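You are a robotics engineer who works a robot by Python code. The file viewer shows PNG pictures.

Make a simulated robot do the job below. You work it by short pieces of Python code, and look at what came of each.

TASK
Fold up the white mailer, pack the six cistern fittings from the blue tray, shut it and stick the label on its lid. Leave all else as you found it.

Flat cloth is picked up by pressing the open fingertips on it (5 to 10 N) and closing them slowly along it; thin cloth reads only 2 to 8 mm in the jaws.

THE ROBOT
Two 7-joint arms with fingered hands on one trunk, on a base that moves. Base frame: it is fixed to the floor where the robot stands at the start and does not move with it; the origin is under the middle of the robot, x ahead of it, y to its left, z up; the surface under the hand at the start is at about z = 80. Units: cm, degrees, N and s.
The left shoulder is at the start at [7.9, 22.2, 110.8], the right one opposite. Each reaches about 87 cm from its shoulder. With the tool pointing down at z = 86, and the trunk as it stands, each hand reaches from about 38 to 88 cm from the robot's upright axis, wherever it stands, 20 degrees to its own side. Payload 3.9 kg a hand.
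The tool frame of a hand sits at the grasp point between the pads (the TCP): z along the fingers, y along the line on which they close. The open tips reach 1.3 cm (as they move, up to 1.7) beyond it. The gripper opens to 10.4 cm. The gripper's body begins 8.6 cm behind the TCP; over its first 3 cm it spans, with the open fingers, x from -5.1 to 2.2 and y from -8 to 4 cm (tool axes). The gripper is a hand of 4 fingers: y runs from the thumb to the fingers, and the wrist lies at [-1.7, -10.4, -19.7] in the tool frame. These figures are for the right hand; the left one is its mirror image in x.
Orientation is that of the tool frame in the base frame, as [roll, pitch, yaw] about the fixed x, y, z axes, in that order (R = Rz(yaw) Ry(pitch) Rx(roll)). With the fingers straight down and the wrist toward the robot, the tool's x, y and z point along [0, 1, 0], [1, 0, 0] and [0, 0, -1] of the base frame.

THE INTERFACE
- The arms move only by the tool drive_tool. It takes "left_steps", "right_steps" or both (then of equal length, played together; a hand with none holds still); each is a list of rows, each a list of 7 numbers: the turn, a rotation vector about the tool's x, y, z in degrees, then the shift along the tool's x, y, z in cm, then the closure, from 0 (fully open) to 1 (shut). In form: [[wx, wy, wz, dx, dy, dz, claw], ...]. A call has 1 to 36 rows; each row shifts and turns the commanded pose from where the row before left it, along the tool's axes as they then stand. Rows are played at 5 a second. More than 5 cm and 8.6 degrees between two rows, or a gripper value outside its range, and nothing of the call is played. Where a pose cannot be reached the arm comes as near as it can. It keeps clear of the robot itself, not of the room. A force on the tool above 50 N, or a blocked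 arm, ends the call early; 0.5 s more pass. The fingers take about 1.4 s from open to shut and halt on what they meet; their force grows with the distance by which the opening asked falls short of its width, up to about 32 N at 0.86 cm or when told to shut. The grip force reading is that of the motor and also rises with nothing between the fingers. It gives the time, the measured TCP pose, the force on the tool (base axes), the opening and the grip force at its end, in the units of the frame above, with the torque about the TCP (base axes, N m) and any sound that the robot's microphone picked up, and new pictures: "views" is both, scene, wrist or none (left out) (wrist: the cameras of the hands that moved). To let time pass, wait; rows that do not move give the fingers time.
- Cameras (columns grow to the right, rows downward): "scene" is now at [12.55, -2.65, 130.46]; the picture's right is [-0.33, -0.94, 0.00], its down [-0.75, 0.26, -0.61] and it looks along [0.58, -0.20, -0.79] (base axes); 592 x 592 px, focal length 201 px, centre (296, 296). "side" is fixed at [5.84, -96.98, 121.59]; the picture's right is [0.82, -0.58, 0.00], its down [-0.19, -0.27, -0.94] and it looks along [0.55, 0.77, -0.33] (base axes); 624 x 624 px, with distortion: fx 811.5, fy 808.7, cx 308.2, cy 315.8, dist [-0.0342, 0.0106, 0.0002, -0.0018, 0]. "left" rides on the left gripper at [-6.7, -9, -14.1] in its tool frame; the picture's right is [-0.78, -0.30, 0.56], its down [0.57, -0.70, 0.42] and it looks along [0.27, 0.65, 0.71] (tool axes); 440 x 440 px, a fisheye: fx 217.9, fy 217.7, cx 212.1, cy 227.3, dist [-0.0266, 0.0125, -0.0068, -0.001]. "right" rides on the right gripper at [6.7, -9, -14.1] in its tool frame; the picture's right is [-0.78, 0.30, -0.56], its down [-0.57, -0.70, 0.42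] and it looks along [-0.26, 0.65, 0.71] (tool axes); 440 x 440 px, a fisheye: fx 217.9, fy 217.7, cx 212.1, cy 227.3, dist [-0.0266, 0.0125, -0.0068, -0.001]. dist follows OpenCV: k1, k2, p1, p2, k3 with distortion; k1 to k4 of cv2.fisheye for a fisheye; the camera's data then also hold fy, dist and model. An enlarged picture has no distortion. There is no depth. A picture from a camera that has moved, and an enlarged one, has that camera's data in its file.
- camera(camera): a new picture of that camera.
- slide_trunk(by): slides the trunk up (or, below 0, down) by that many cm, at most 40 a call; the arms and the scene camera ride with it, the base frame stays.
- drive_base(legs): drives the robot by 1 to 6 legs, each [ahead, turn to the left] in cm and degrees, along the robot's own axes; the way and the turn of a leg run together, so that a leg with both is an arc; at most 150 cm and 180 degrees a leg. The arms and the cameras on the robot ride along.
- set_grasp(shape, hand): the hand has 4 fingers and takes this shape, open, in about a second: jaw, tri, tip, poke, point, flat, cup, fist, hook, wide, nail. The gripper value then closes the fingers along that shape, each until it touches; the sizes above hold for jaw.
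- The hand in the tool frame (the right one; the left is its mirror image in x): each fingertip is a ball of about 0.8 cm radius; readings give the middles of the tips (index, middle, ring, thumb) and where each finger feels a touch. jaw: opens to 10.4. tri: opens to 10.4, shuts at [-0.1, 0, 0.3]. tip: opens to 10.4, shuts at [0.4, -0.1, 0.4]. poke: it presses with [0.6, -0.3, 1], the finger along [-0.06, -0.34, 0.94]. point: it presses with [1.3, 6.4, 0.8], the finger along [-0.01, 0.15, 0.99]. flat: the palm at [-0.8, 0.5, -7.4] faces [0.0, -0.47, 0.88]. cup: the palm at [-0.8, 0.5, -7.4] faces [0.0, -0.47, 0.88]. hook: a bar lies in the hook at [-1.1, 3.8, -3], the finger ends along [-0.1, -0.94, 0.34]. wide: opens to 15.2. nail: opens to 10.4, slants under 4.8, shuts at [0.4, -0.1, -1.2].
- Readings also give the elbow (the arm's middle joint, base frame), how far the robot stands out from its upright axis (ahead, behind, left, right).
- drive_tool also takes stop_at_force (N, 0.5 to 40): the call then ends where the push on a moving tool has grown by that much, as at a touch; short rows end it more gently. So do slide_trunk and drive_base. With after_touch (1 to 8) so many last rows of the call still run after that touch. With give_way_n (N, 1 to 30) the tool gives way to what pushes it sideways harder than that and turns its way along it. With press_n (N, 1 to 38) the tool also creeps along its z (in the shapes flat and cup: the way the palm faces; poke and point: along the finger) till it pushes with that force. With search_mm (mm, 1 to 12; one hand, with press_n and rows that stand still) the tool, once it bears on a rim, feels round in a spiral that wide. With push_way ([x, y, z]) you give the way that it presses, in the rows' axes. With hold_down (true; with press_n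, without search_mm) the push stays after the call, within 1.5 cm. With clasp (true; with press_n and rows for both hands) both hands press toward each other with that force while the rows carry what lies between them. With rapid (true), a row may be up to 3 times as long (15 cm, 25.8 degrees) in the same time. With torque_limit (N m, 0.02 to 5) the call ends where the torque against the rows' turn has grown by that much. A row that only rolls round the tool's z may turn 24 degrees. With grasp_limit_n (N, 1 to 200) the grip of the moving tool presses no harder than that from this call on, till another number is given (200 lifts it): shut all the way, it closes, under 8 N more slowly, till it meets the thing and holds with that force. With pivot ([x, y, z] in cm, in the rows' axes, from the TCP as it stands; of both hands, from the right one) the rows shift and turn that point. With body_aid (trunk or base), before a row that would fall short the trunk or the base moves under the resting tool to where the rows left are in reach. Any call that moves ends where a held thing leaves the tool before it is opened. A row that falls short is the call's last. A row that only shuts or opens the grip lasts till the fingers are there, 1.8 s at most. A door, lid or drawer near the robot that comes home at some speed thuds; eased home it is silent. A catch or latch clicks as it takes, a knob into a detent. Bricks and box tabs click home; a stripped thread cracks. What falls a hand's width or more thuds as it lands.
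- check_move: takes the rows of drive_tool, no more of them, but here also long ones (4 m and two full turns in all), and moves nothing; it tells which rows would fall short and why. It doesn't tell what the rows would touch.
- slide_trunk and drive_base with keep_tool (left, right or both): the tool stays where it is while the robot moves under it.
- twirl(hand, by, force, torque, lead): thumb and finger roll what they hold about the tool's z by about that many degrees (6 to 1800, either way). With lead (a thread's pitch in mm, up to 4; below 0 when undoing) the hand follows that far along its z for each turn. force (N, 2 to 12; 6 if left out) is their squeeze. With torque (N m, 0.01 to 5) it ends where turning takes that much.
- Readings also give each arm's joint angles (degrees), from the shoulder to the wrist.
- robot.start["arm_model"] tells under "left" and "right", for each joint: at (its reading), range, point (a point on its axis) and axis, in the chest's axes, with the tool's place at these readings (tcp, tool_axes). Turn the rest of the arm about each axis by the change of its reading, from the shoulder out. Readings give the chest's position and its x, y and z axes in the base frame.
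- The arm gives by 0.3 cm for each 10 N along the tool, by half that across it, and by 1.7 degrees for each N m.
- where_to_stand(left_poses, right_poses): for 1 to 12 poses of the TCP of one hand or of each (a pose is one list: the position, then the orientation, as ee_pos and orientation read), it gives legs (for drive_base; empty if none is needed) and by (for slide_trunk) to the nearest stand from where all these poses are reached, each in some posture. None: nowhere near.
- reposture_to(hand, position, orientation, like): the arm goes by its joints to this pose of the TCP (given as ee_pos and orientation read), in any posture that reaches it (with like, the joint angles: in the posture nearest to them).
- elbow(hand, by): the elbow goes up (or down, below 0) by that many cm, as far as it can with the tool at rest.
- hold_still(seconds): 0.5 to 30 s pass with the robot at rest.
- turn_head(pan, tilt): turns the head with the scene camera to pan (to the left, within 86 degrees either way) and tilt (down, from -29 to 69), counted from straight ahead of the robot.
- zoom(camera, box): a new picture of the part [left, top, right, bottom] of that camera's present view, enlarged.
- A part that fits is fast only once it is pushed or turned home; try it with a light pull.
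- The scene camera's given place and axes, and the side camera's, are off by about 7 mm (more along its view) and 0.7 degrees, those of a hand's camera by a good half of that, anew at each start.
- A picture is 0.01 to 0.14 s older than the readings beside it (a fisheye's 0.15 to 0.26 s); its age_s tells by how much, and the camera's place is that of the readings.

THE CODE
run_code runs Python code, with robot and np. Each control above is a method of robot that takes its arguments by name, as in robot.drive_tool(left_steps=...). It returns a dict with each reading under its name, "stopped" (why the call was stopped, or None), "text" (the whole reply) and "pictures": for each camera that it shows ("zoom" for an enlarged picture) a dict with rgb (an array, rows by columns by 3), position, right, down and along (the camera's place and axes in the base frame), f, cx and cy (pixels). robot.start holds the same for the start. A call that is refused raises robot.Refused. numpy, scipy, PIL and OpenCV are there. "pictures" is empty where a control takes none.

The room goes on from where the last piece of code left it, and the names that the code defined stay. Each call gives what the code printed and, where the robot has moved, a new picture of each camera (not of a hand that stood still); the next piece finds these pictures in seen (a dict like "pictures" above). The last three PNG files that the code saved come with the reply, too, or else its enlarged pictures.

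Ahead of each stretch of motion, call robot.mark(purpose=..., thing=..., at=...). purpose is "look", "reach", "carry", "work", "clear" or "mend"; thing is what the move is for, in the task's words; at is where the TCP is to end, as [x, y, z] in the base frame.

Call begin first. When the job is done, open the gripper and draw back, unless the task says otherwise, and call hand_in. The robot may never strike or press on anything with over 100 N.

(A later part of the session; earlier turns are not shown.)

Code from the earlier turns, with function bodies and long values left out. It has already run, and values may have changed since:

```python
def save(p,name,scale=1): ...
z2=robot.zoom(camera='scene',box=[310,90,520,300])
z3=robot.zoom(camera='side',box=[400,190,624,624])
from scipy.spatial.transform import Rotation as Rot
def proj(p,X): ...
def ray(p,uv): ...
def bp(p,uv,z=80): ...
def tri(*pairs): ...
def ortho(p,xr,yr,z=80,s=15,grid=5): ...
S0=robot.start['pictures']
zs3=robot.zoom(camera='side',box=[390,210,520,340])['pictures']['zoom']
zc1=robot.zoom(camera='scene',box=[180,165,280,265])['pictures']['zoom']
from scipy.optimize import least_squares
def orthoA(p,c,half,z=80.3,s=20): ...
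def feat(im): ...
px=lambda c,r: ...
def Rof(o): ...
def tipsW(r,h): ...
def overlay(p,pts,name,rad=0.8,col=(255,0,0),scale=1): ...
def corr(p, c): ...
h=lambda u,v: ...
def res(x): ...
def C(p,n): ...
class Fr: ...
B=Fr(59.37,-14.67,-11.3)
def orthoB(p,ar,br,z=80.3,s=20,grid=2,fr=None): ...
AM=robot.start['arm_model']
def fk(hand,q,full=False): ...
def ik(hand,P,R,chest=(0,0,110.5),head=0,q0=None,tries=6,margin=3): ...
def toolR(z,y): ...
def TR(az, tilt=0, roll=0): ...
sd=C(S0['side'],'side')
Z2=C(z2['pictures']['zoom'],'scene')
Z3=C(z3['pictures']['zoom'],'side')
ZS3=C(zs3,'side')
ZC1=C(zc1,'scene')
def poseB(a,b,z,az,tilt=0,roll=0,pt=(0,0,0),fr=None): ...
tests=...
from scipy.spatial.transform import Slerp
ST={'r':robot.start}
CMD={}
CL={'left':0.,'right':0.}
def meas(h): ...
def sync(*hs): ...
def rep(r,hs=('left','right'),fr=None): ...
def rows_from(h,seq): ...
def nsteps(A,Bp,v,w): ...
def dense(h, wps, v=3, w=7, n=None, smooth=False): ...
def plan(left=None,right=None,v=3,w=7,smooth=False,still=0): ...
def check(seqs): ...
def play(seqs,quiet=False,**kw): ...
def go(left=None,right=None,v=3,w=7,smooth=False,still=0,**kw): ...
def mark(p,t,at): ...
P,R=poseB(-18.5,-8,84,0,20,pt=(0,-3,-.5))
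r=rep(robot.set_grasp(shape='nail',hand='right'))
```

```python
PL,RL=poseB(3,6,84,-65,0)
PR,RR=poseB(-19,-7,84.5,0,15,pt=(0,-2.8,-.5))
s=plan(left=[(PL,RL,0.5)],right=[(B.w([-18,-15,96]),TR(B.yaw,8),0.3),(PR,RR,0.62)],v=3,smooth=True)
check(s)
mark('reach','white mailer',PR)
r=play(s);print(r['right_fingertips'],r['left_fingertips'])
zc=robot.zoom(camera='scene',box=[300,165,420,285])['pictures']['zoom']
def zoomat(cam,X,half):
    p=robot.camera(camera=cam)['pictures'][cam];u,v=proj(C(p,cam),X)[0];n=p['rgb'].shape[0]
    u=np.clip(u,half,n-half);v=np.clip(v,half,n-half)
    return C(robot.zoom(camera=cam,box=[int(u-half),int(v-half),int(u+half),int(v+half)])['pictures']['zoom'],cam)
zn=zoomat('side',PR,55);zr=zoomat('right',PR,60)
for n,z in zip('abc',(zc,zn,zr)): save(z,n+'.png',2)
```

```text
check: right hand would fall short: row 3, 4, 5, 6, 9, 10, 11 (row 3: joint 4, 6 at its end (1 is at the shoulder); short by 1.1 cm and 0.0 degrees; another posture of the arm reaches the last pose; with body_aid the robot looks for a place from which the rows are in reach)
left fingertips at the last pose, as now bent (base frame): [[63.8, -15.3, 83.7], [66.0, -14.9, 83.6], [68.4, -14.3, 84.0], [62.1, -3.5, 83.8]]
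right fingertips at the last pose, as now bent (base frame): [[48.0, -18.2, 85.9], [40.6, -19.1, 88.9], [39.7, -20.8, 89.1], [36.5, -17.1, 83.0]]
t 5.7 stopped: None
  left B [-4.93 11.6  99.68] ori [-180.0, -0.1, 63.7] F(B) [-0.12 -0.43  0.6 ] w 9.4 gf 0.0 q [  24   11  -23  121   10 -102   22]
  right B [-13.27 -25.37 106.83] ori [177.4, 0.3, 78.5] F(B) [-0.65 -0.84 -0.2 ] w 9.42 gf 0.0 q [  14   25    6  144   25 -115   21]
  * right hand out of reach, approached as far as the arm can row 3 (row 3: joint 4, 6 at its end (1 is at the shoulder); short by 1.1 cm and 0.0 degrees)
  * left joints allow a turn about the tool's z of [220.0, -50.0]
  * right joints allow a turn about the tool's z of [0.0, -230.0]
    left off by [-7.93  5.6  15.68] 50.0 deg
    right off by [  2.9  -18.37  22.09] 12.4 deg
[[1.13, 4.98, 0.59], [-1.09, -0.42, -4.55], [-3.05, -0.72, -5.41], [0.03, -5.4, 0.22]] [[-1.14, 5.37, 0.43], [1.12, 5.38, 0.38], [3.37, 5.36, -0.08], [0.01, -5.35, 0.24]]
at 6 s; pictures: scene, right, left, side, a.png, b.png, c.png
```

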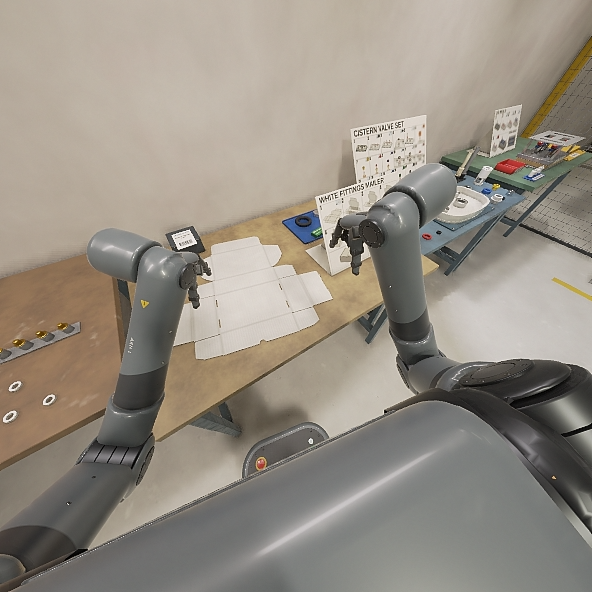

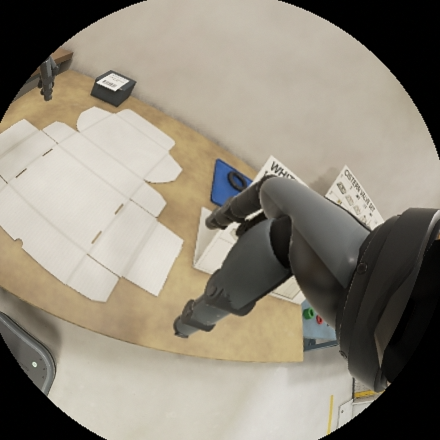

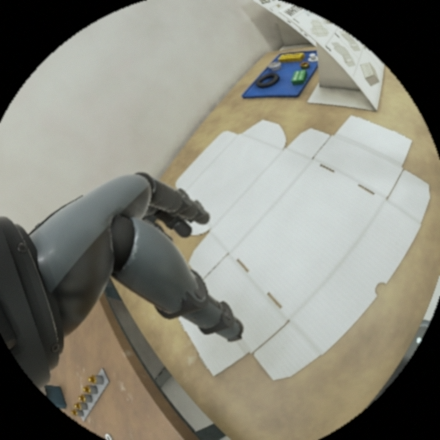

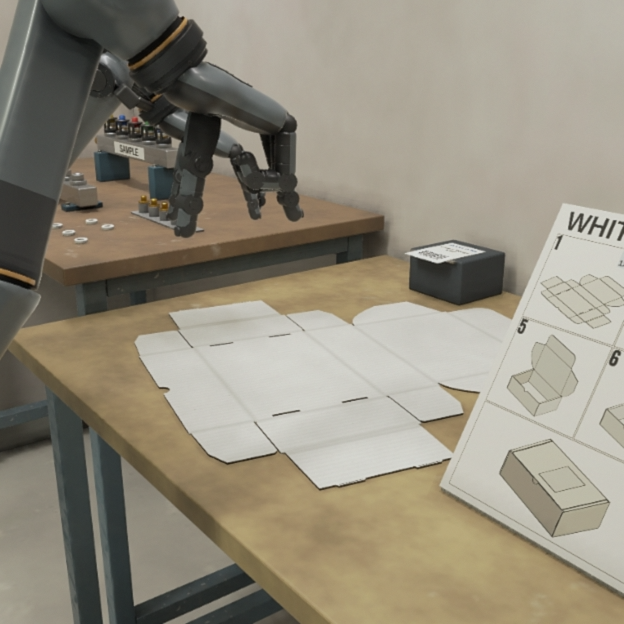

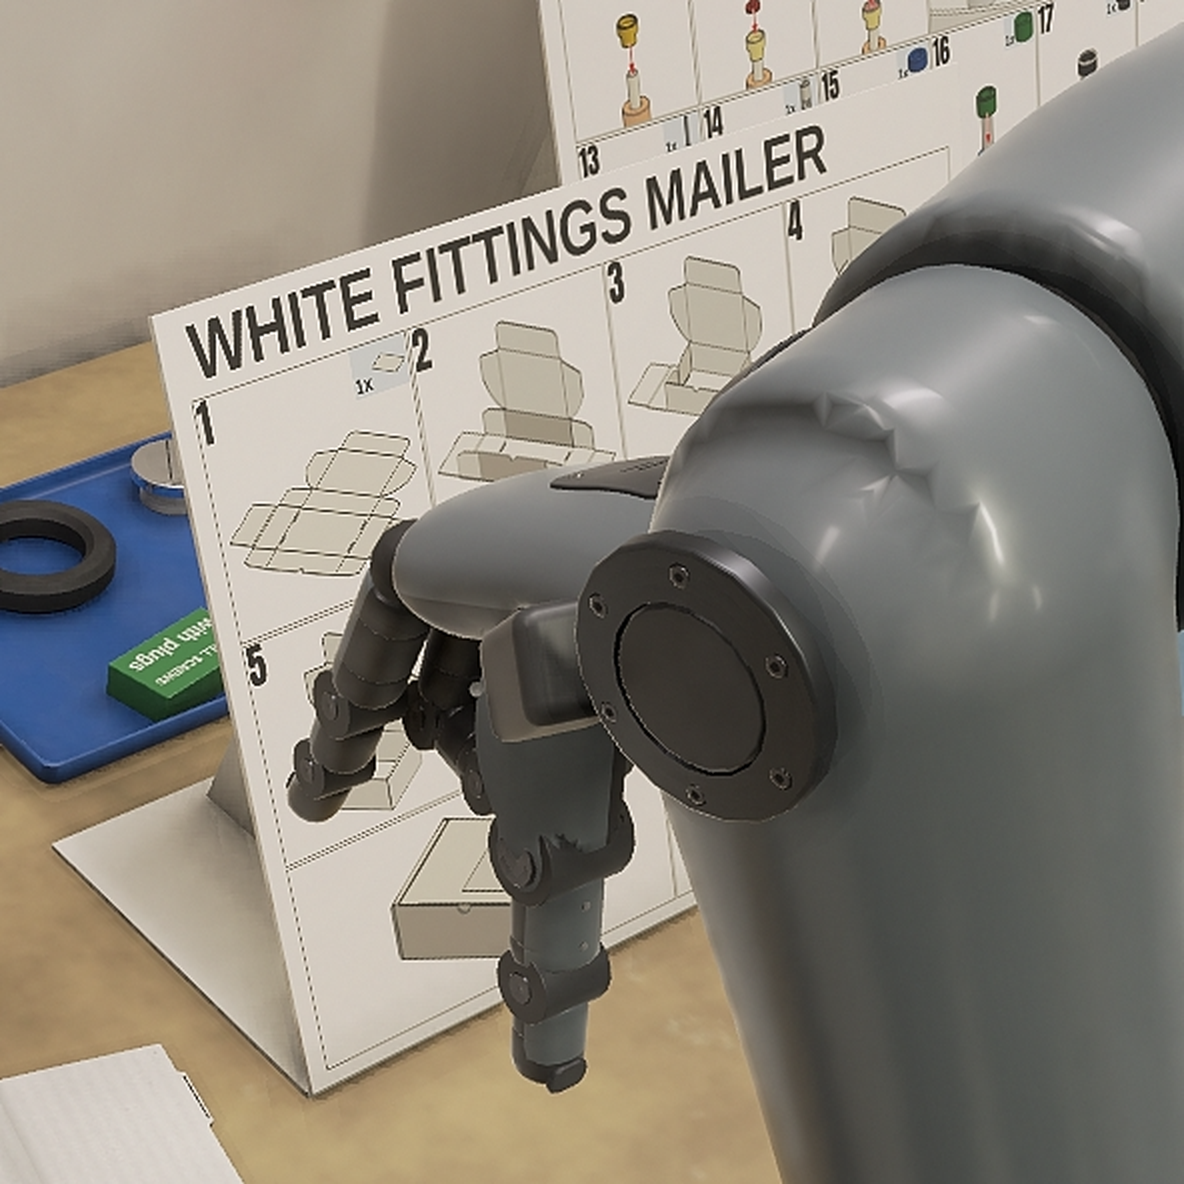

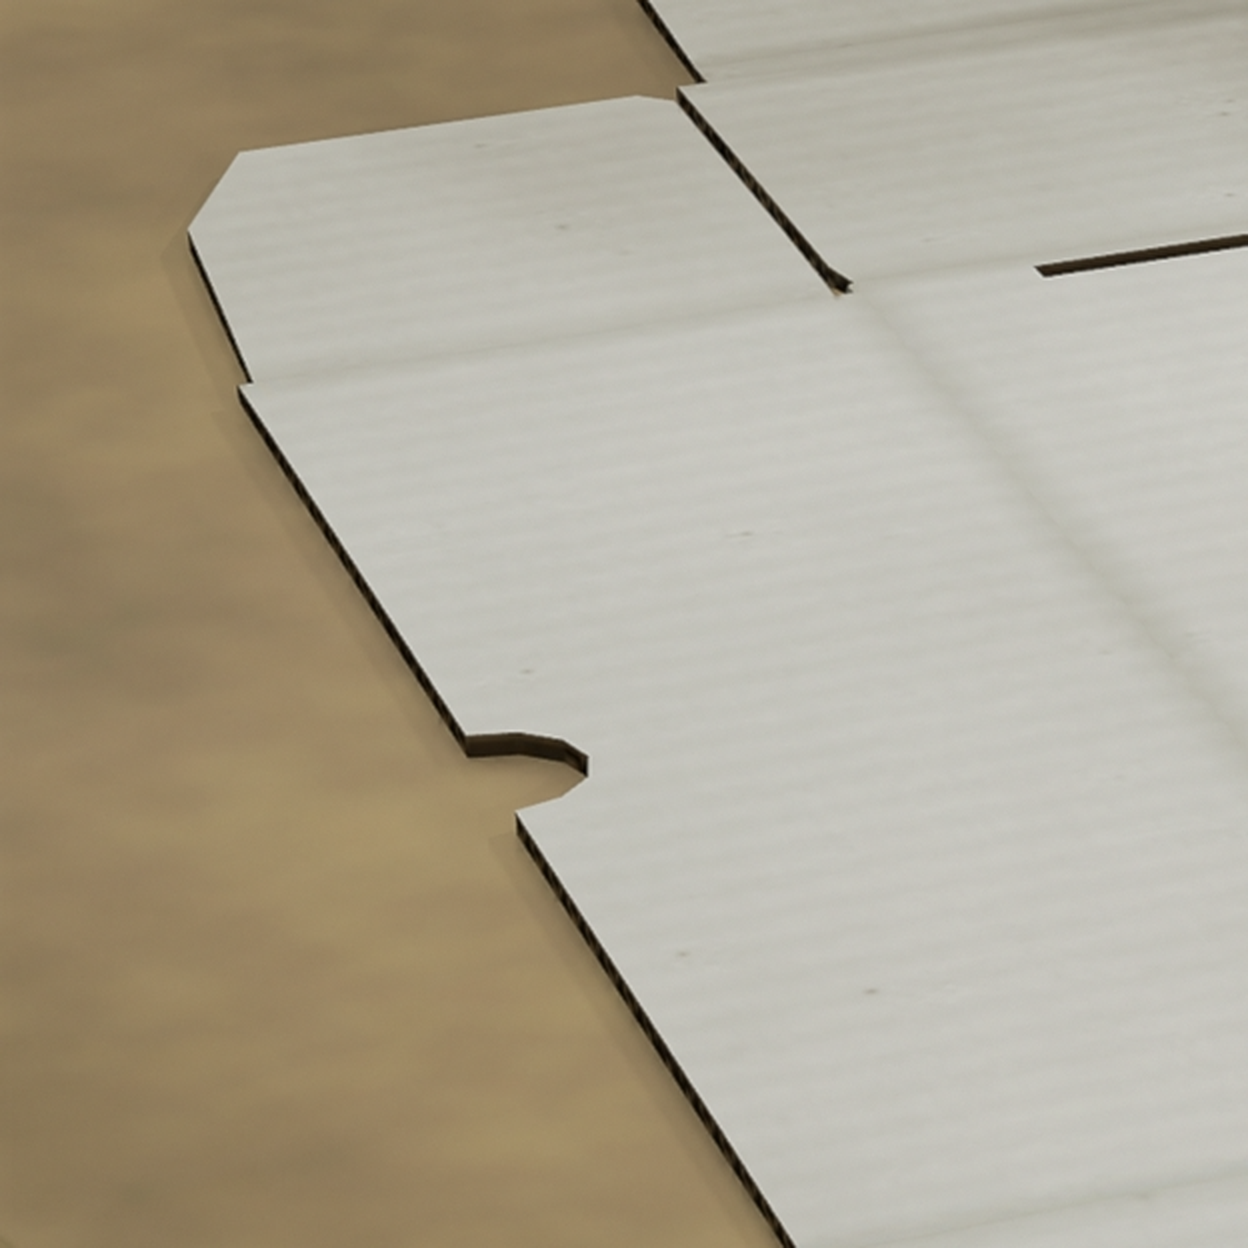

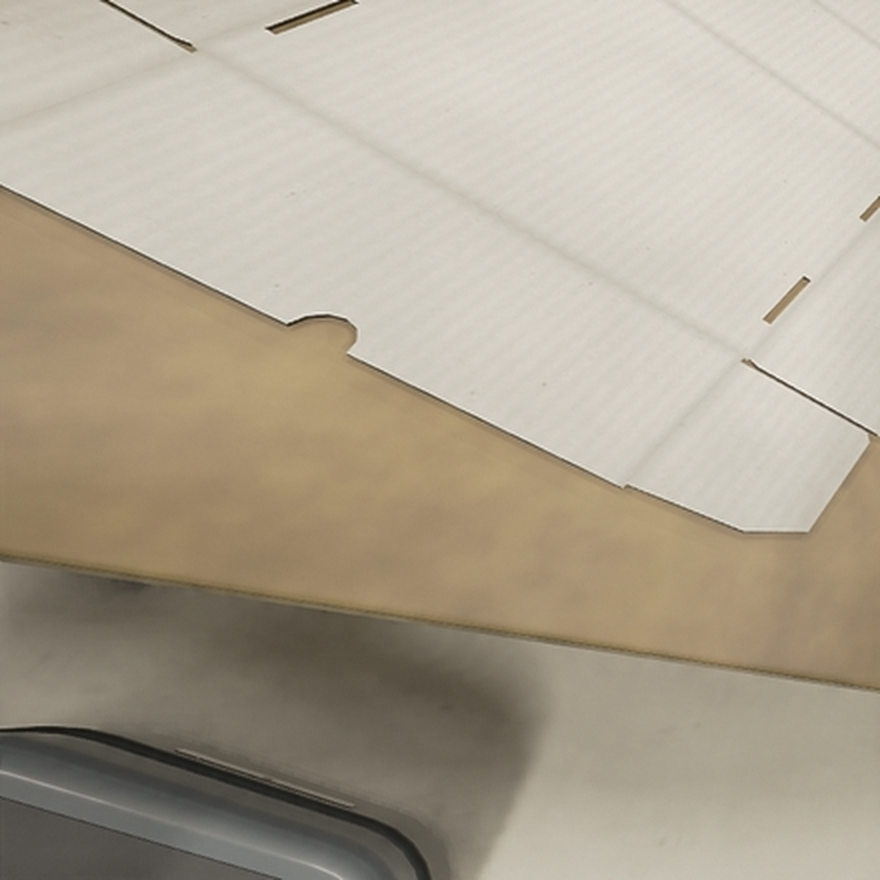

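```python
CL['left']=0.12;CL['right']=0.12
def ok(seqs,verbose=True):
    n=len(next(iter(seqs.values())))
    rows={h:rows_from(h,s) for h,s in seqs.items()}
    if n>36:
        idx=np.unique(np.linspace(0,n-1,36).round().astype(int));rows={h:rows_from(h,[s[i] for i in idx]) for h,s in seqs.items()}
    t=robot.check_move(**{h+'_steps':x for h,x in rows.items()})['text']
    good='fall short' not in t or 'no row' in t.lower()
    if verbose or not good: print('check:',t.split('fingertips')[0])
    return good
_play=play
def play(seqs,force=False,**kw):
    if not force and not ok(seqs,False): raise RuntimeError('would fall short; not played')
    return _play(seqs,**kw)
s=plan(left=[(PL,RL,0.5)],right=[(B.w([-13,-17,96]),TR(B.yaw,10),0.35),(B.w([-14,-10,89]),TR(B.yaw,14),0.55),(PR,RR,0.62)],v=3,smooth=True)
if ok(s):
    mark('reach','white mailer',PR)
    r=play(s);print(r['right_fingertips'],r['left_fingertips'])
    zc=robot.zoom(camera='scene',box=[305,170,415,280])['pictures']['zoom']
    zn=zoomat('side',PR,55);zr=zoomat('right',PR,60)
    for n,z in zip('abc',(zc,zn,zr)): save(z,n+'.png',2)
```

```text
check: every row is in reach
left 
t 8.4 stopped: None
  left B [ 3.01  5.86 83.97] ori [180.0, -0.2, 13.8] F(B) [-0.12 -0.43  0.1 ] w 5.18 gf 0.0 q [ 36  16 -28  82  50 -72 -30]
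  right B [-16.38  -6.9   84.77] ori [165.0, -0.3, 79.0] F(B) [-0.86 -0.27 -0.4 ] w 3.96 gf 0.1 q [-22  12 -41 128 -34 -60  39]
  * left joints allow a turn about the tool's z of [60.0, -110.0]
  * right joints allow a turn about the tool's z of [30.0, -330.0]
    left off by [ 0.01 -0.14 -0.03] 0.2 deg
    right off by [-0.22  0.1   0.03] 0.4 deg
[[1.0, 2.56, -1.21], [-1.05, -0.33, -4.62], [-3.05, -0.72, -5.41], [0.14, -2.91, -1.31]] [[-1.03, 3.24, 0.42], [1.09, 3.3, 0.4], [3.25, 3.44, -0.07], [-0.03, -3.4, 0.31]]
at 8 s; pictures: scene, right, left, side, a.png, b.png, c.png
```

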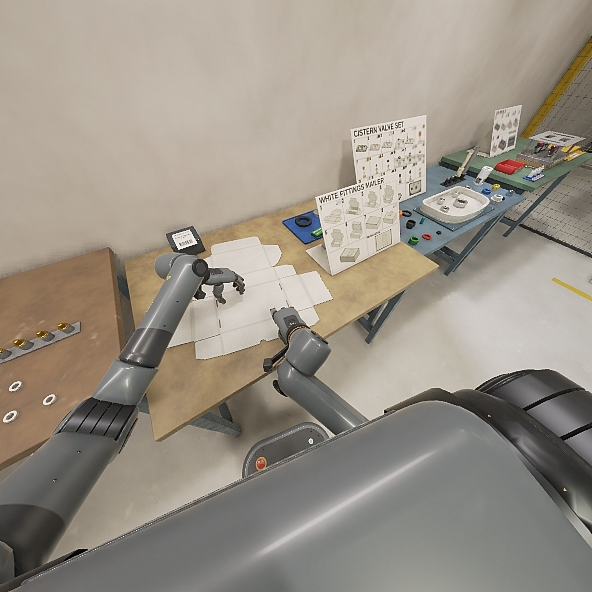

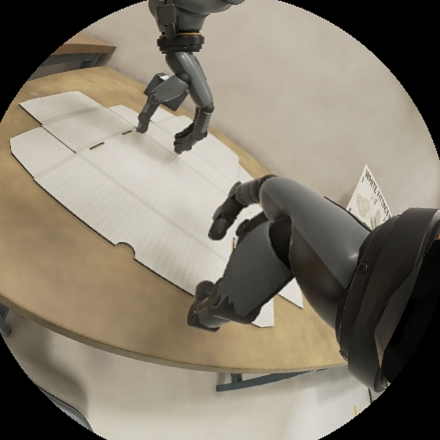

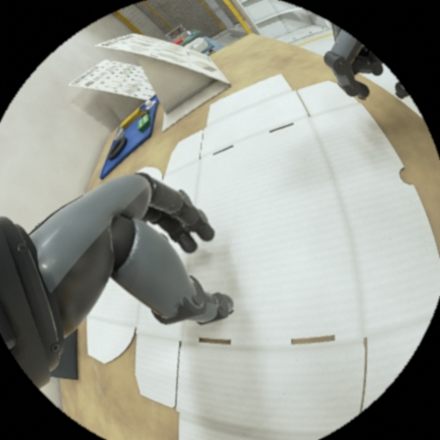

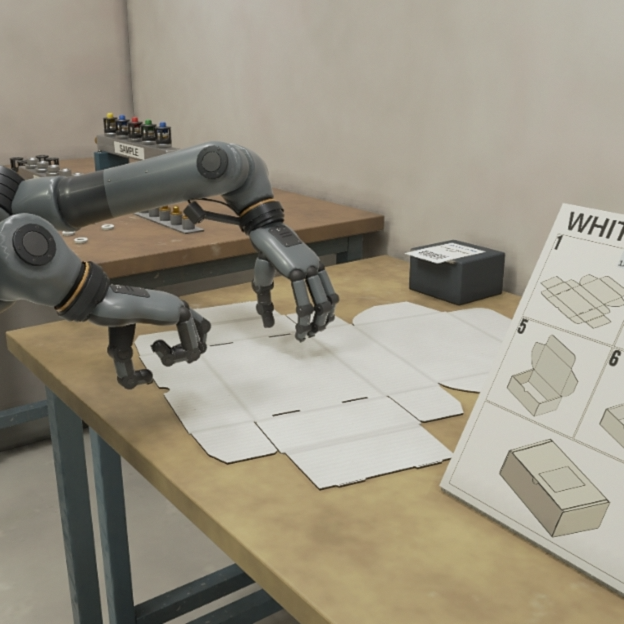

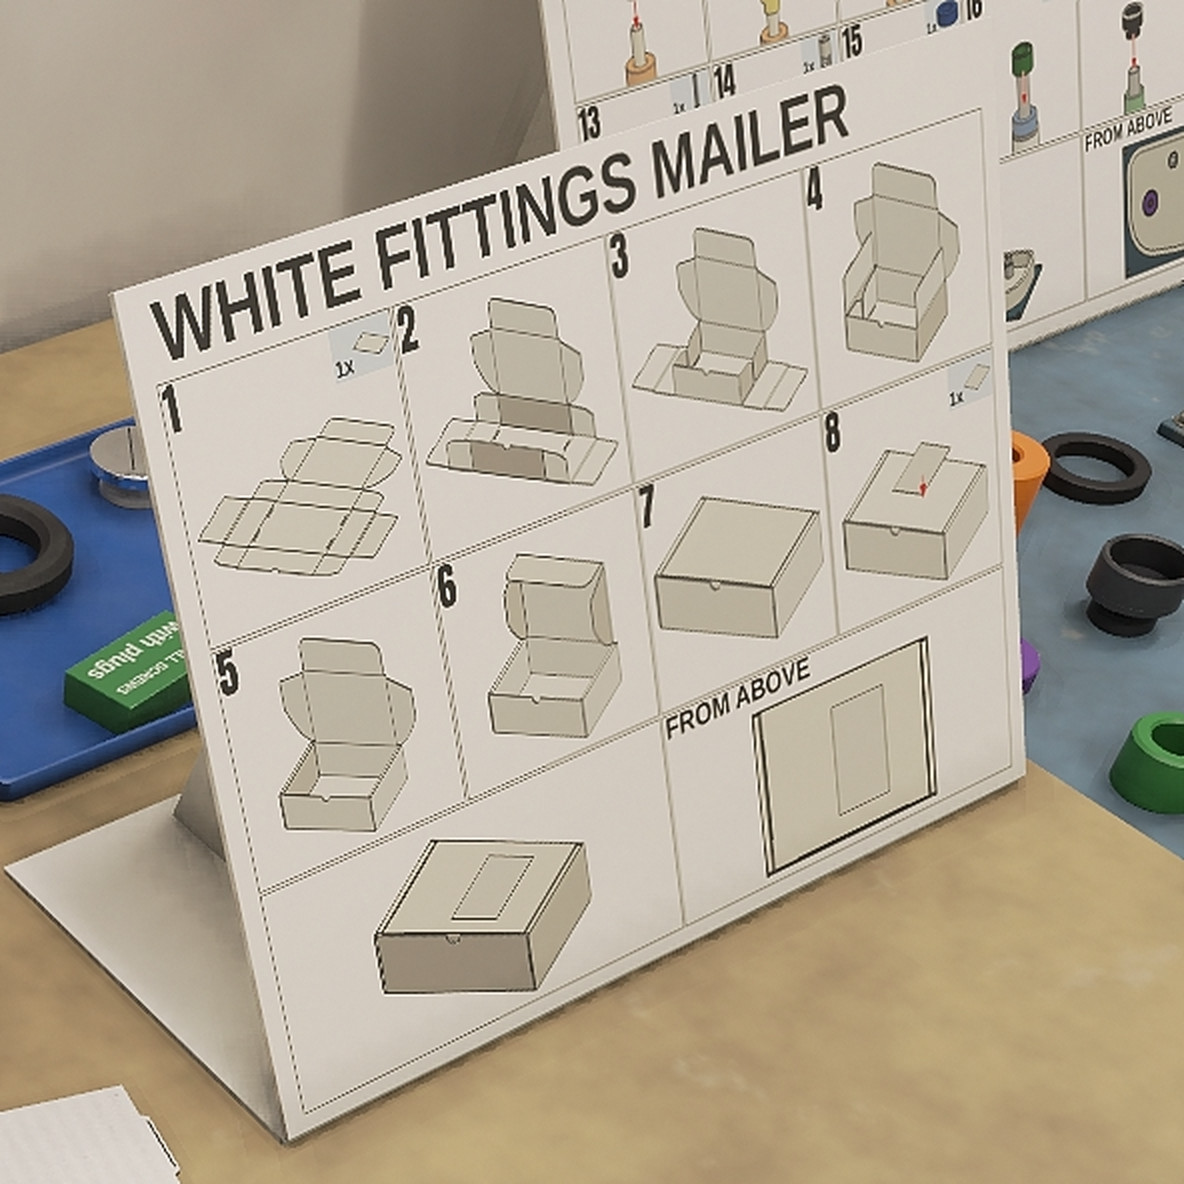

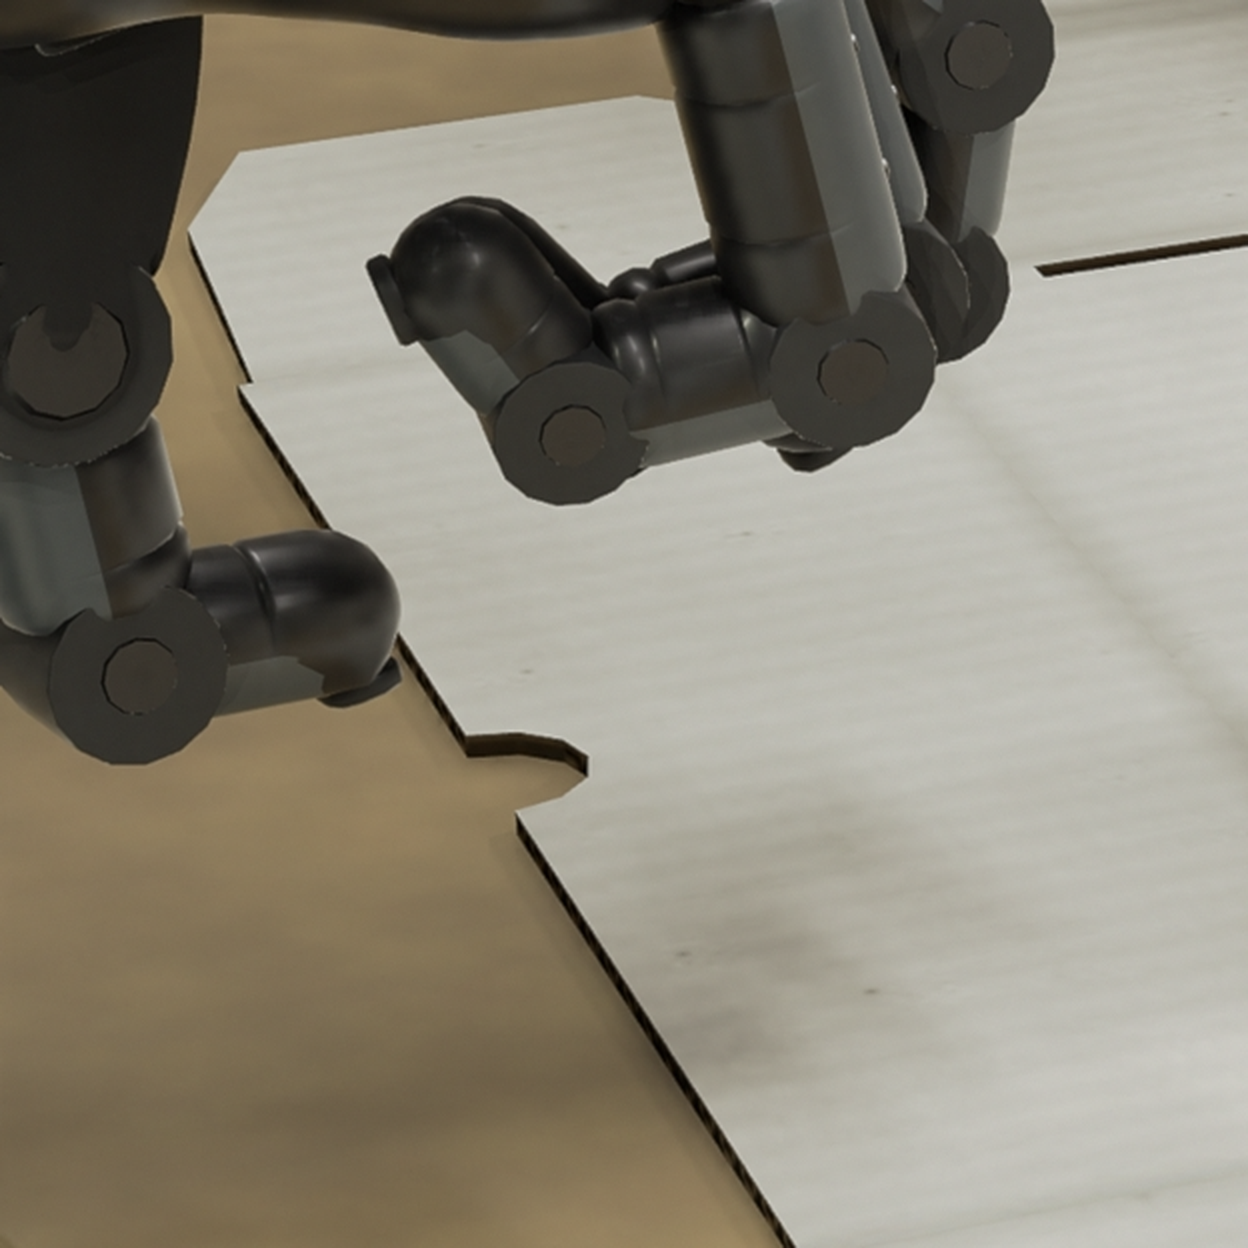

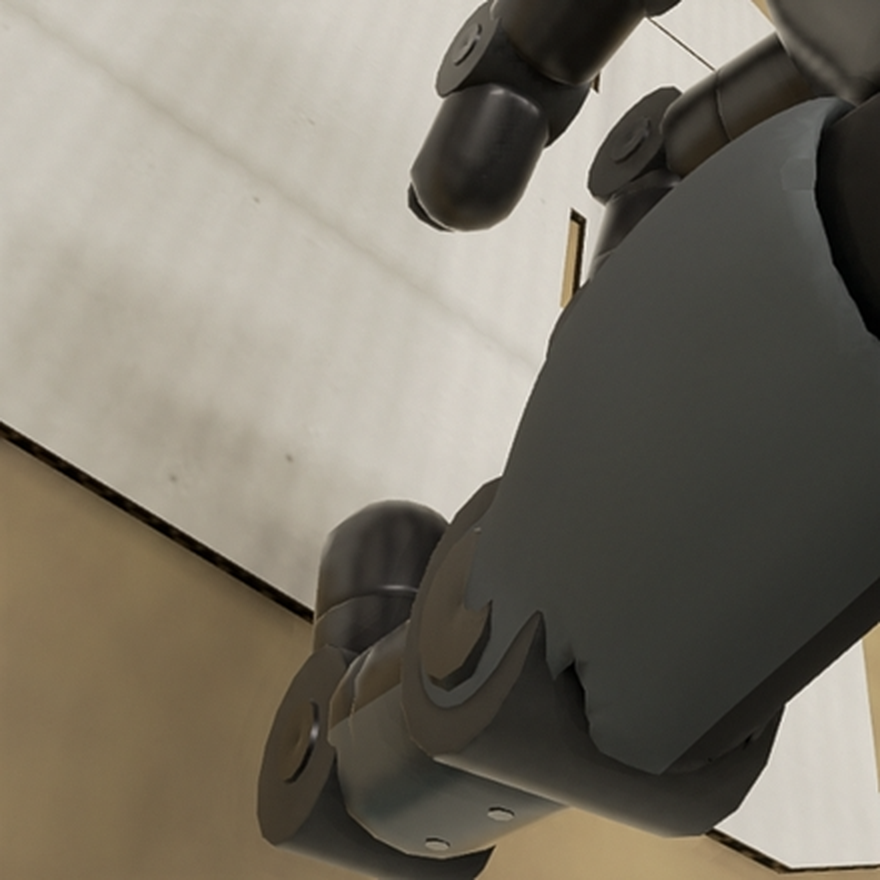

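```python
THN=np.array([0.14,-2.91,-1.31])
PL,RL=poseB(3,6,81.9,-65,0)
PR,RR=poseB(-17.7,-7,81.6,0,6,pt=THN)
mark('reach','white mailer',PR)
go(left=[(PL,RL)],right=[(PR,RR)],v=1.2,w=4)
def press(h,n,rows=4,hold=False,c=None,**kw):
    c=CL[h] if c is None else c
    if hold: kw['hold_down']=True
    r=robot.drive_tool(**{h+'_steps':[[0,0,0,0,0,0,c]]*rows},press_n=n,**kw);rep(r,(h,));CL[h]=c;sync(h);return r
mark('work','white mailer',B.w([3,6,81.4]))
r=press('left',10,5,hold=True);print(B.l(tipsW(r,'left')))
mark('work','white mailer',PR-[0,0,0.4])
r=press('right',3,4);print(B.l(tipsW(r,'right')),r['right_fingertips'])
zn=zoomat('side',tipsW(r,'right')[3],45);save(zn,'a.png',2)
```

```text
t 9.5 stopped: None
  left B [ 3.22  5.98 81.86] ori [179.9, -0.1, 13.9] F(B) [-0.71 -1.06  0.3 ] w 5.18 gf 0.0 q [ 35  16 -28  80  50 -70 -32]
  right B [-14.61  -6.94  80.57] ori [174.0, -0.4, 79.0] F(B) [-0.43  0.12  0.4 ] w 3.95 gf 0.0 q [-14  14 -38 121 -23 -67  39]
  * left joints allow a turn about the tool's z of [50.0, -100.0]
  * right joints allow a turn about the tool's z of [40.0, -320.0]
    left off by [ 0.22 -0.02 -0.04] 0.2 deg
    right off by [ 0.06  0.2  -0.03] 0.5 deg
t 10.7 stopped: None
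  left B [ 3.15  5.82 81.54] ori [179.9, -0.3, 13.8] F(B) [0.49 0.61 9.6 ] w 5.18 gf 0.1 q [ 35  16 -29  79  49 -69 -32]
  * left_mean force [0.67, 0.17, 6.64]
  * left_still pressing with 10
  * left_touch [[-1.33, 3.47, 1.29], None, None, [-0.43, -3.92, 1.13]]
  * right_mean force [-0.01, 0.09, -0.02]
  * left joints allow a turn about the tool's z of [50.0, -100.0]
[[ 3.59  2.45 81.12]
 [ 5.54  3.29 81.15]
 [ 7.55  4.08 81.63]
 [ 1.66  9.02 81.31]]
t 11.8 stopped: None
  right B [-14.85  -6.94  80.34] ori [174.0, -0.4, 78.9] F(B) [-0.16  0.27 -0.1 ] w 3.95 gf 0.0 q [-14  14 -38 120 -24 -66  40]
  * left_mean force [0.81, 0.14, 9.72]
  * left_still pressing with 10
  * left_touch [None, None, None, [-0.37, -4.04, 1.26]]
  * right_mean force [0.09, -0.15, 0.04]
  * right joints allow a turn about the tool's z of [40.0, -320.0]
[[-12.43  -5.95  81.82]
 [-15.65  -8.03  84.89]
 [-16.12 -10.04  85.62]
 [-17.88  -6.82  81.34]] [[1.0, 2.56, -1.21], [-1.05, -0.33, -4.62], [-3.05, -0.72, -5.41], [0.14, -2.91, -1.31]]
at 12 s; pictures: scene, right, left, side, a.png
```

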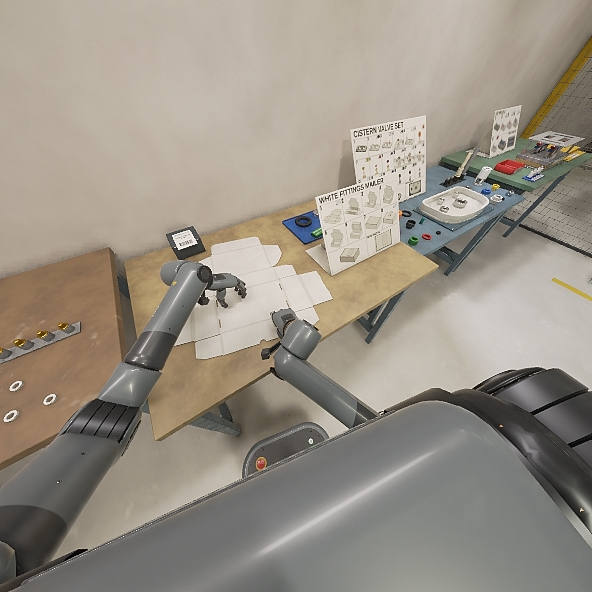

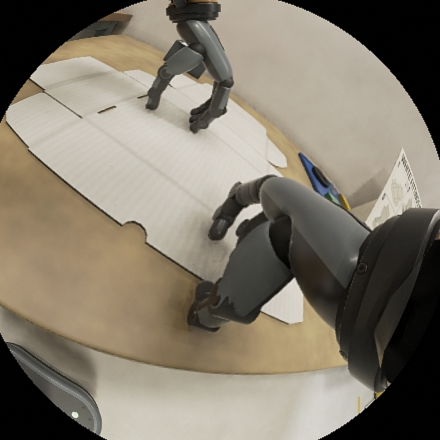

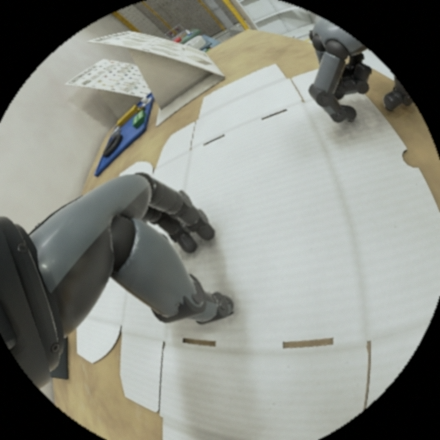

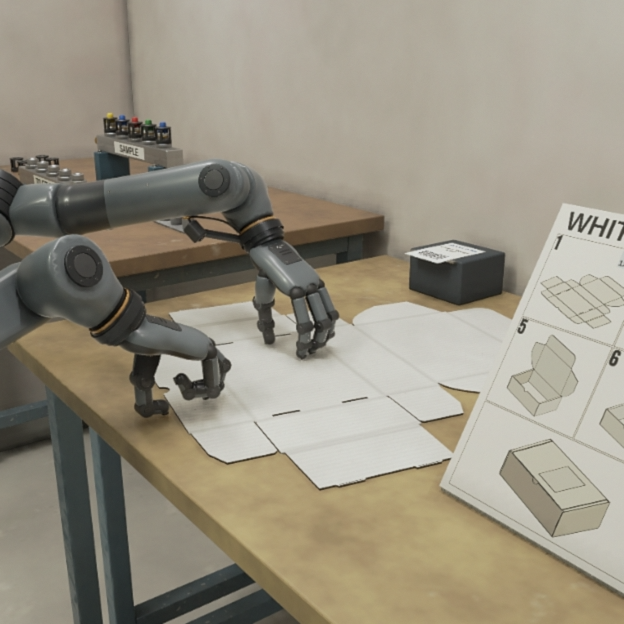

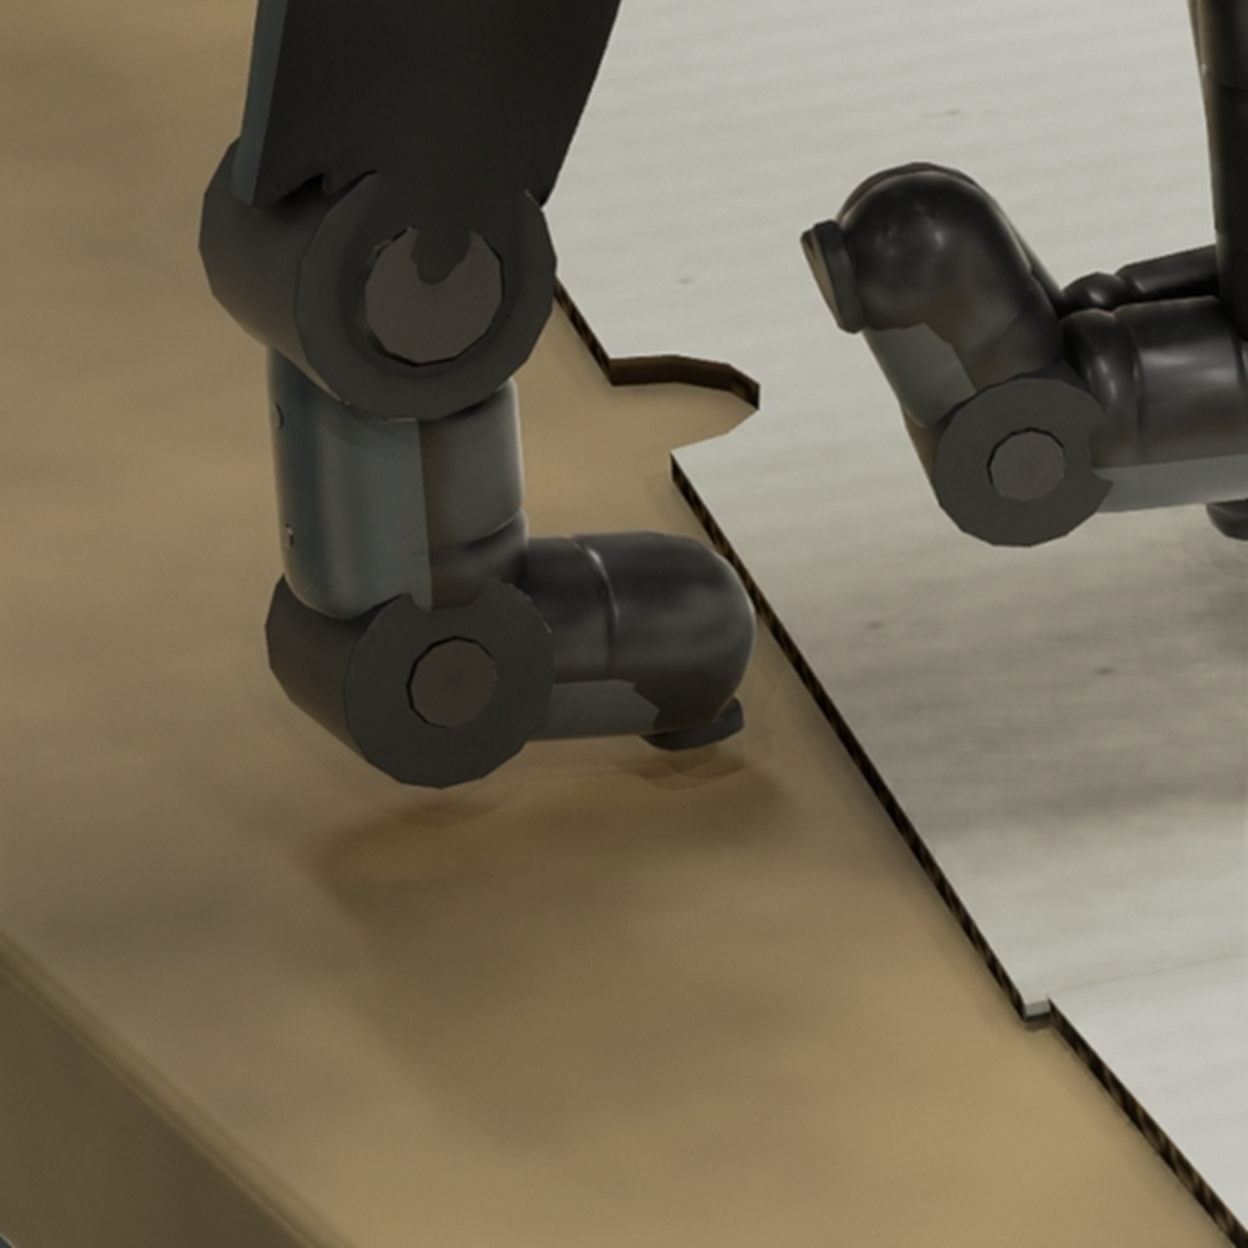

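```python
P,R=CMD['right']
fw=B.R@np.array([1,0,0.])
mark('work','white mailer',P+fw*1.4-[0,0,.25])
seq=[(P-[0,0,0.15],R,.62)]*5+[(P-[0,0,0.15]+fw*0.2*i,R,.62) for i in range(1,8)]
seq+=[seq[-1]]*2
r=play({'right':seq},press_n=3);print(B.l(tipsW(r,'right')),r['right_fingertips'])
zn=zoomat('side',tipsW(r,'right')[3],45);save(zn,'a.png',2)
zl=zoomat('left',tipsW(r,'right')[3],37);save(zl,'b.png',2)
```

```text
t 14.8 stopped: None
  right B [-13.42  -6.99  79.86] ori [174.1, -0.4, 79.0] F(B) [-5.16 -1.23  1.9 ] w 4.02 gf 0.0 q [-12  13 -37 118 -22 -66  39]
  * left_mean force [1.85, -0.1, 9.1]
  * left_still pressing with 10
  * left_touch [None, [0.95, 3.31, 1.28], None, [-0.32, -3.94, 1.27]]
  * right_mean force [-4.69, -0.36, 1.75]
  * right_touch [None, None, None, [-0.32, -2.5, -0.5]]
  * right joints allow a turn about the tool's z of [40.0, -310.0]
    right off by [ 0.03 -0.04 -0.33] 0.1 deg
[[-11.    -5.98  81.33]
 [-14.22  -8.07  84.41]
 [-14.68 -10.08  85.15]
 [-16.44  -6.98  80.88]] [[1.0, 2.56, -1.21], [-1.05, -0.33, -4.62], [-3.05, -0.72, -5.41], [0.03, -2.9, -1.32]]
at 15 s; pictures: scene, right, side, a.png, b.png
```

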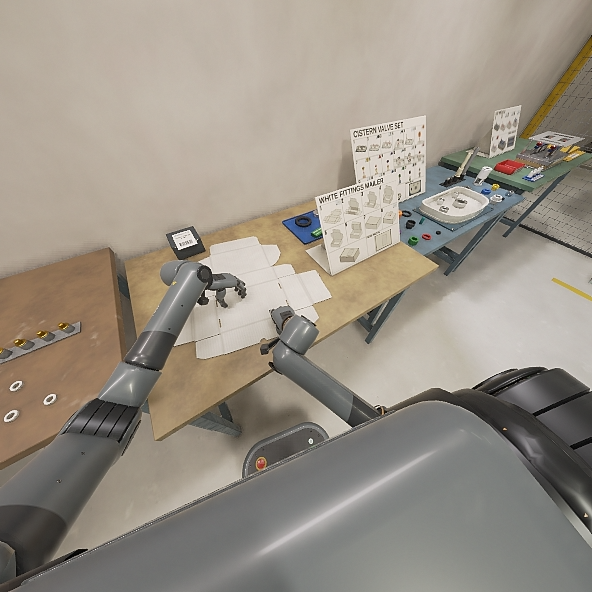

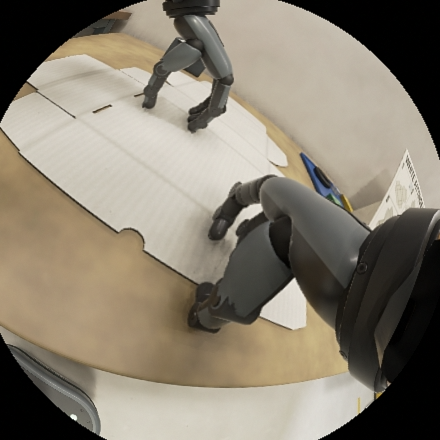

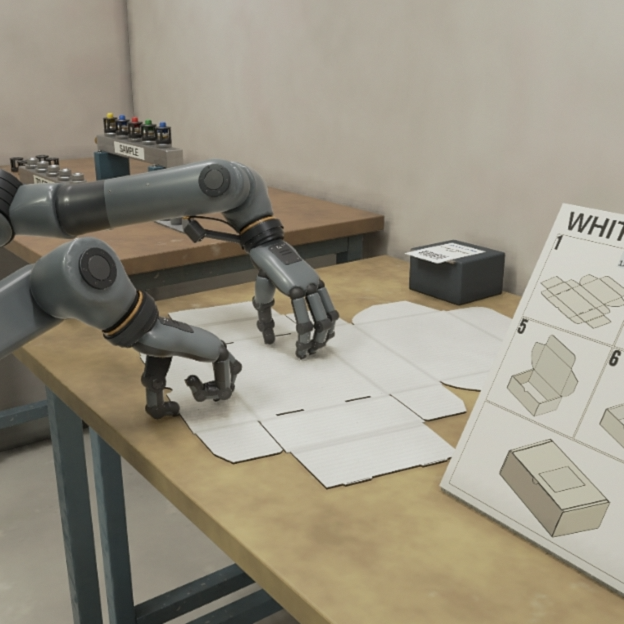

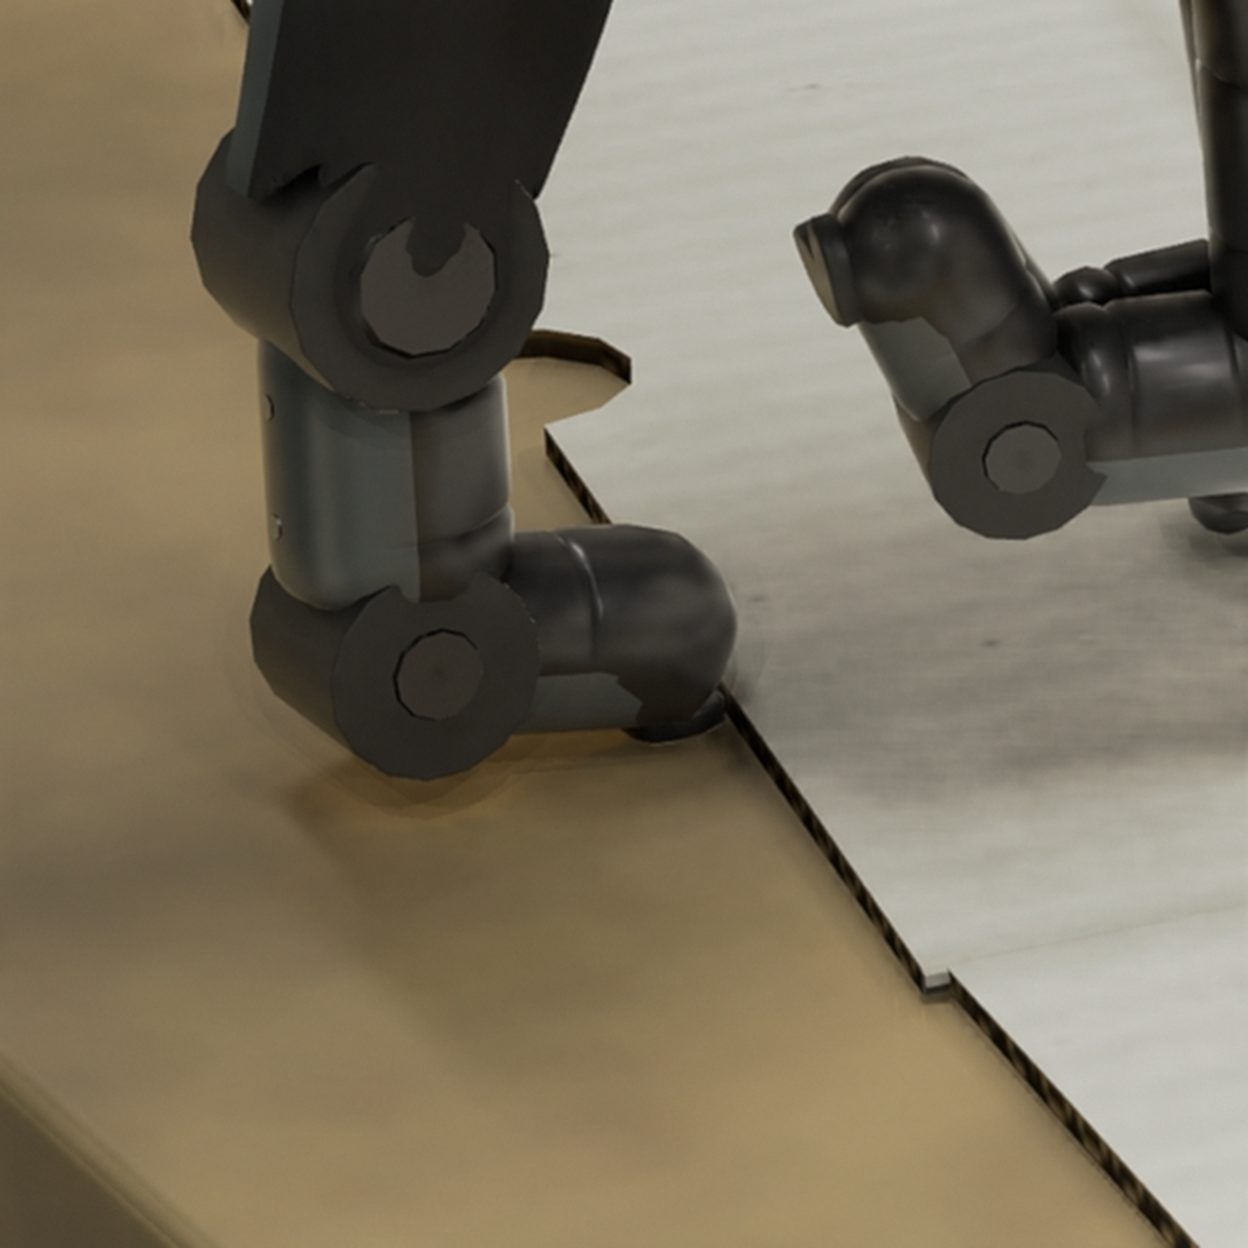

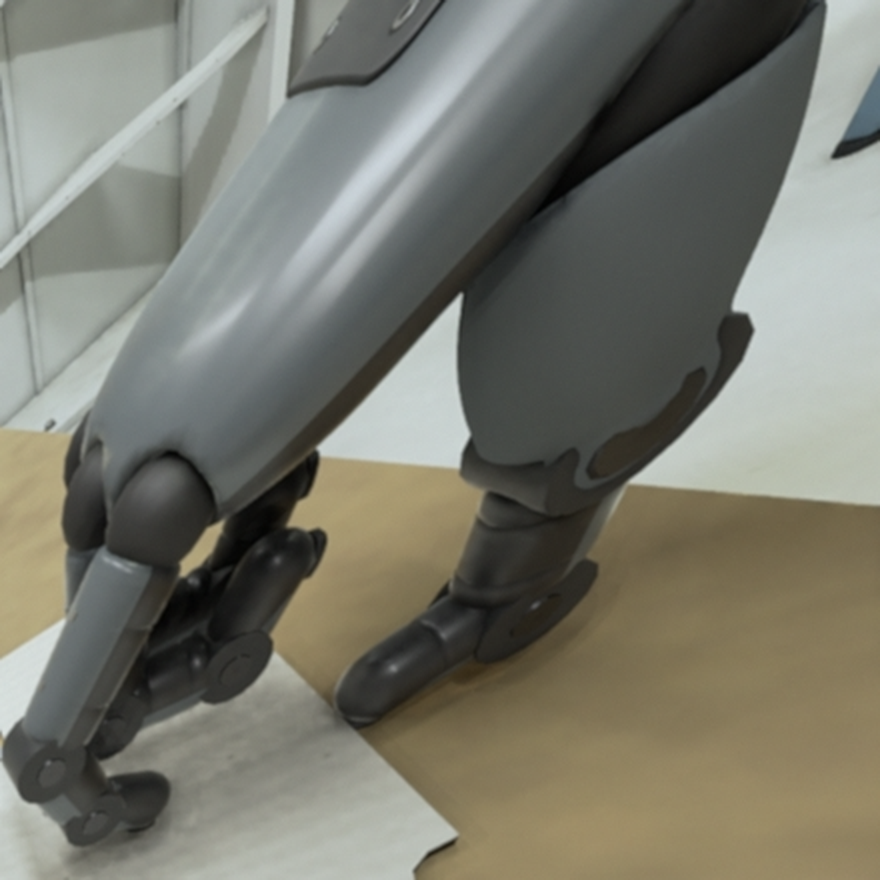

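```python
mark('work','white mailer',CMD['right'][0]+[0,0,2])
press('left',18,3,hold=True)
P,R=CMD['right']
seq=[(P+[0,0,8.4*np.sin(t)]+fw*8.4*(1-np.cos(t)),R,.62) for t in np.radians([0.7,1.5,2.5,4,6,8,10,12,14,16])]
r=play({'right':seq},press_n=3,push_way=list(map(float,R.T@fw)));print(B.l(tipsW(r,'right')),r['right_fingertips'])
zn=zoomat('side',tipsW(r,'right')[3],45);save(zn,'a.png',2)
```

```text
t 15.9 stopped: None
  left B [ 3.13  5.86 81.44] ori [179.6, -0.2, 13.6] F(B) [ 0.9   1.61 17.2 ] w 5.16 gf 0.2 q [ 35  15 -29  78  50 -69 -33]
  * left_mean force [1.1, 0.48, 15.31]
  * left_still pressing with 18
  * left_touch [[-1.41, 3.53, 1.32], [0.79, 3.16, 1.28], None, [-0.41, -3.97, 1.26]]
  * right_mean force [-4.1, -0.91, 0.85]
  * right_touch [None, None, None, [-0.28, -2.3, -0.45]]
  * left joints allow a turn about the tool's z of [50.0, -90.0]
t 18.4 stopped: None
  right B [-12.78  -7.05  82.3 ] ori [173.9, -0.4, 78.9] F(B) [-0.29 -0.06 -0.7 ] w 3.98 gf 0.0 q [-10  12 -37 120 -21 -70  38]
  * left_still pressing with 18
  * left_touch [[-1.45, 3.61, 1.28], [1.03, 3.3, 1.29], None, [-0.35, -4.06, 1.24]]
  * right joints allow a turn about the tool's z of [40.0, -310.0]
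    right off by [ 0.32 -0.06  0.12] 0.2 deg
[[-10.36  -6.05  83.78]
 [-13.59  -8.13  86.85]
 [-14.06 -10.14  87.58]
 [-15.67  -6.95  83.41]] [[1.0, 2.56, -1.21], [-1.05, -0.33, -4.62], [-3.05, -0.72, -5.41], [0.12, -2.76, -1.41]]
at 18 s; pictures: scene, right, side, a.png
```

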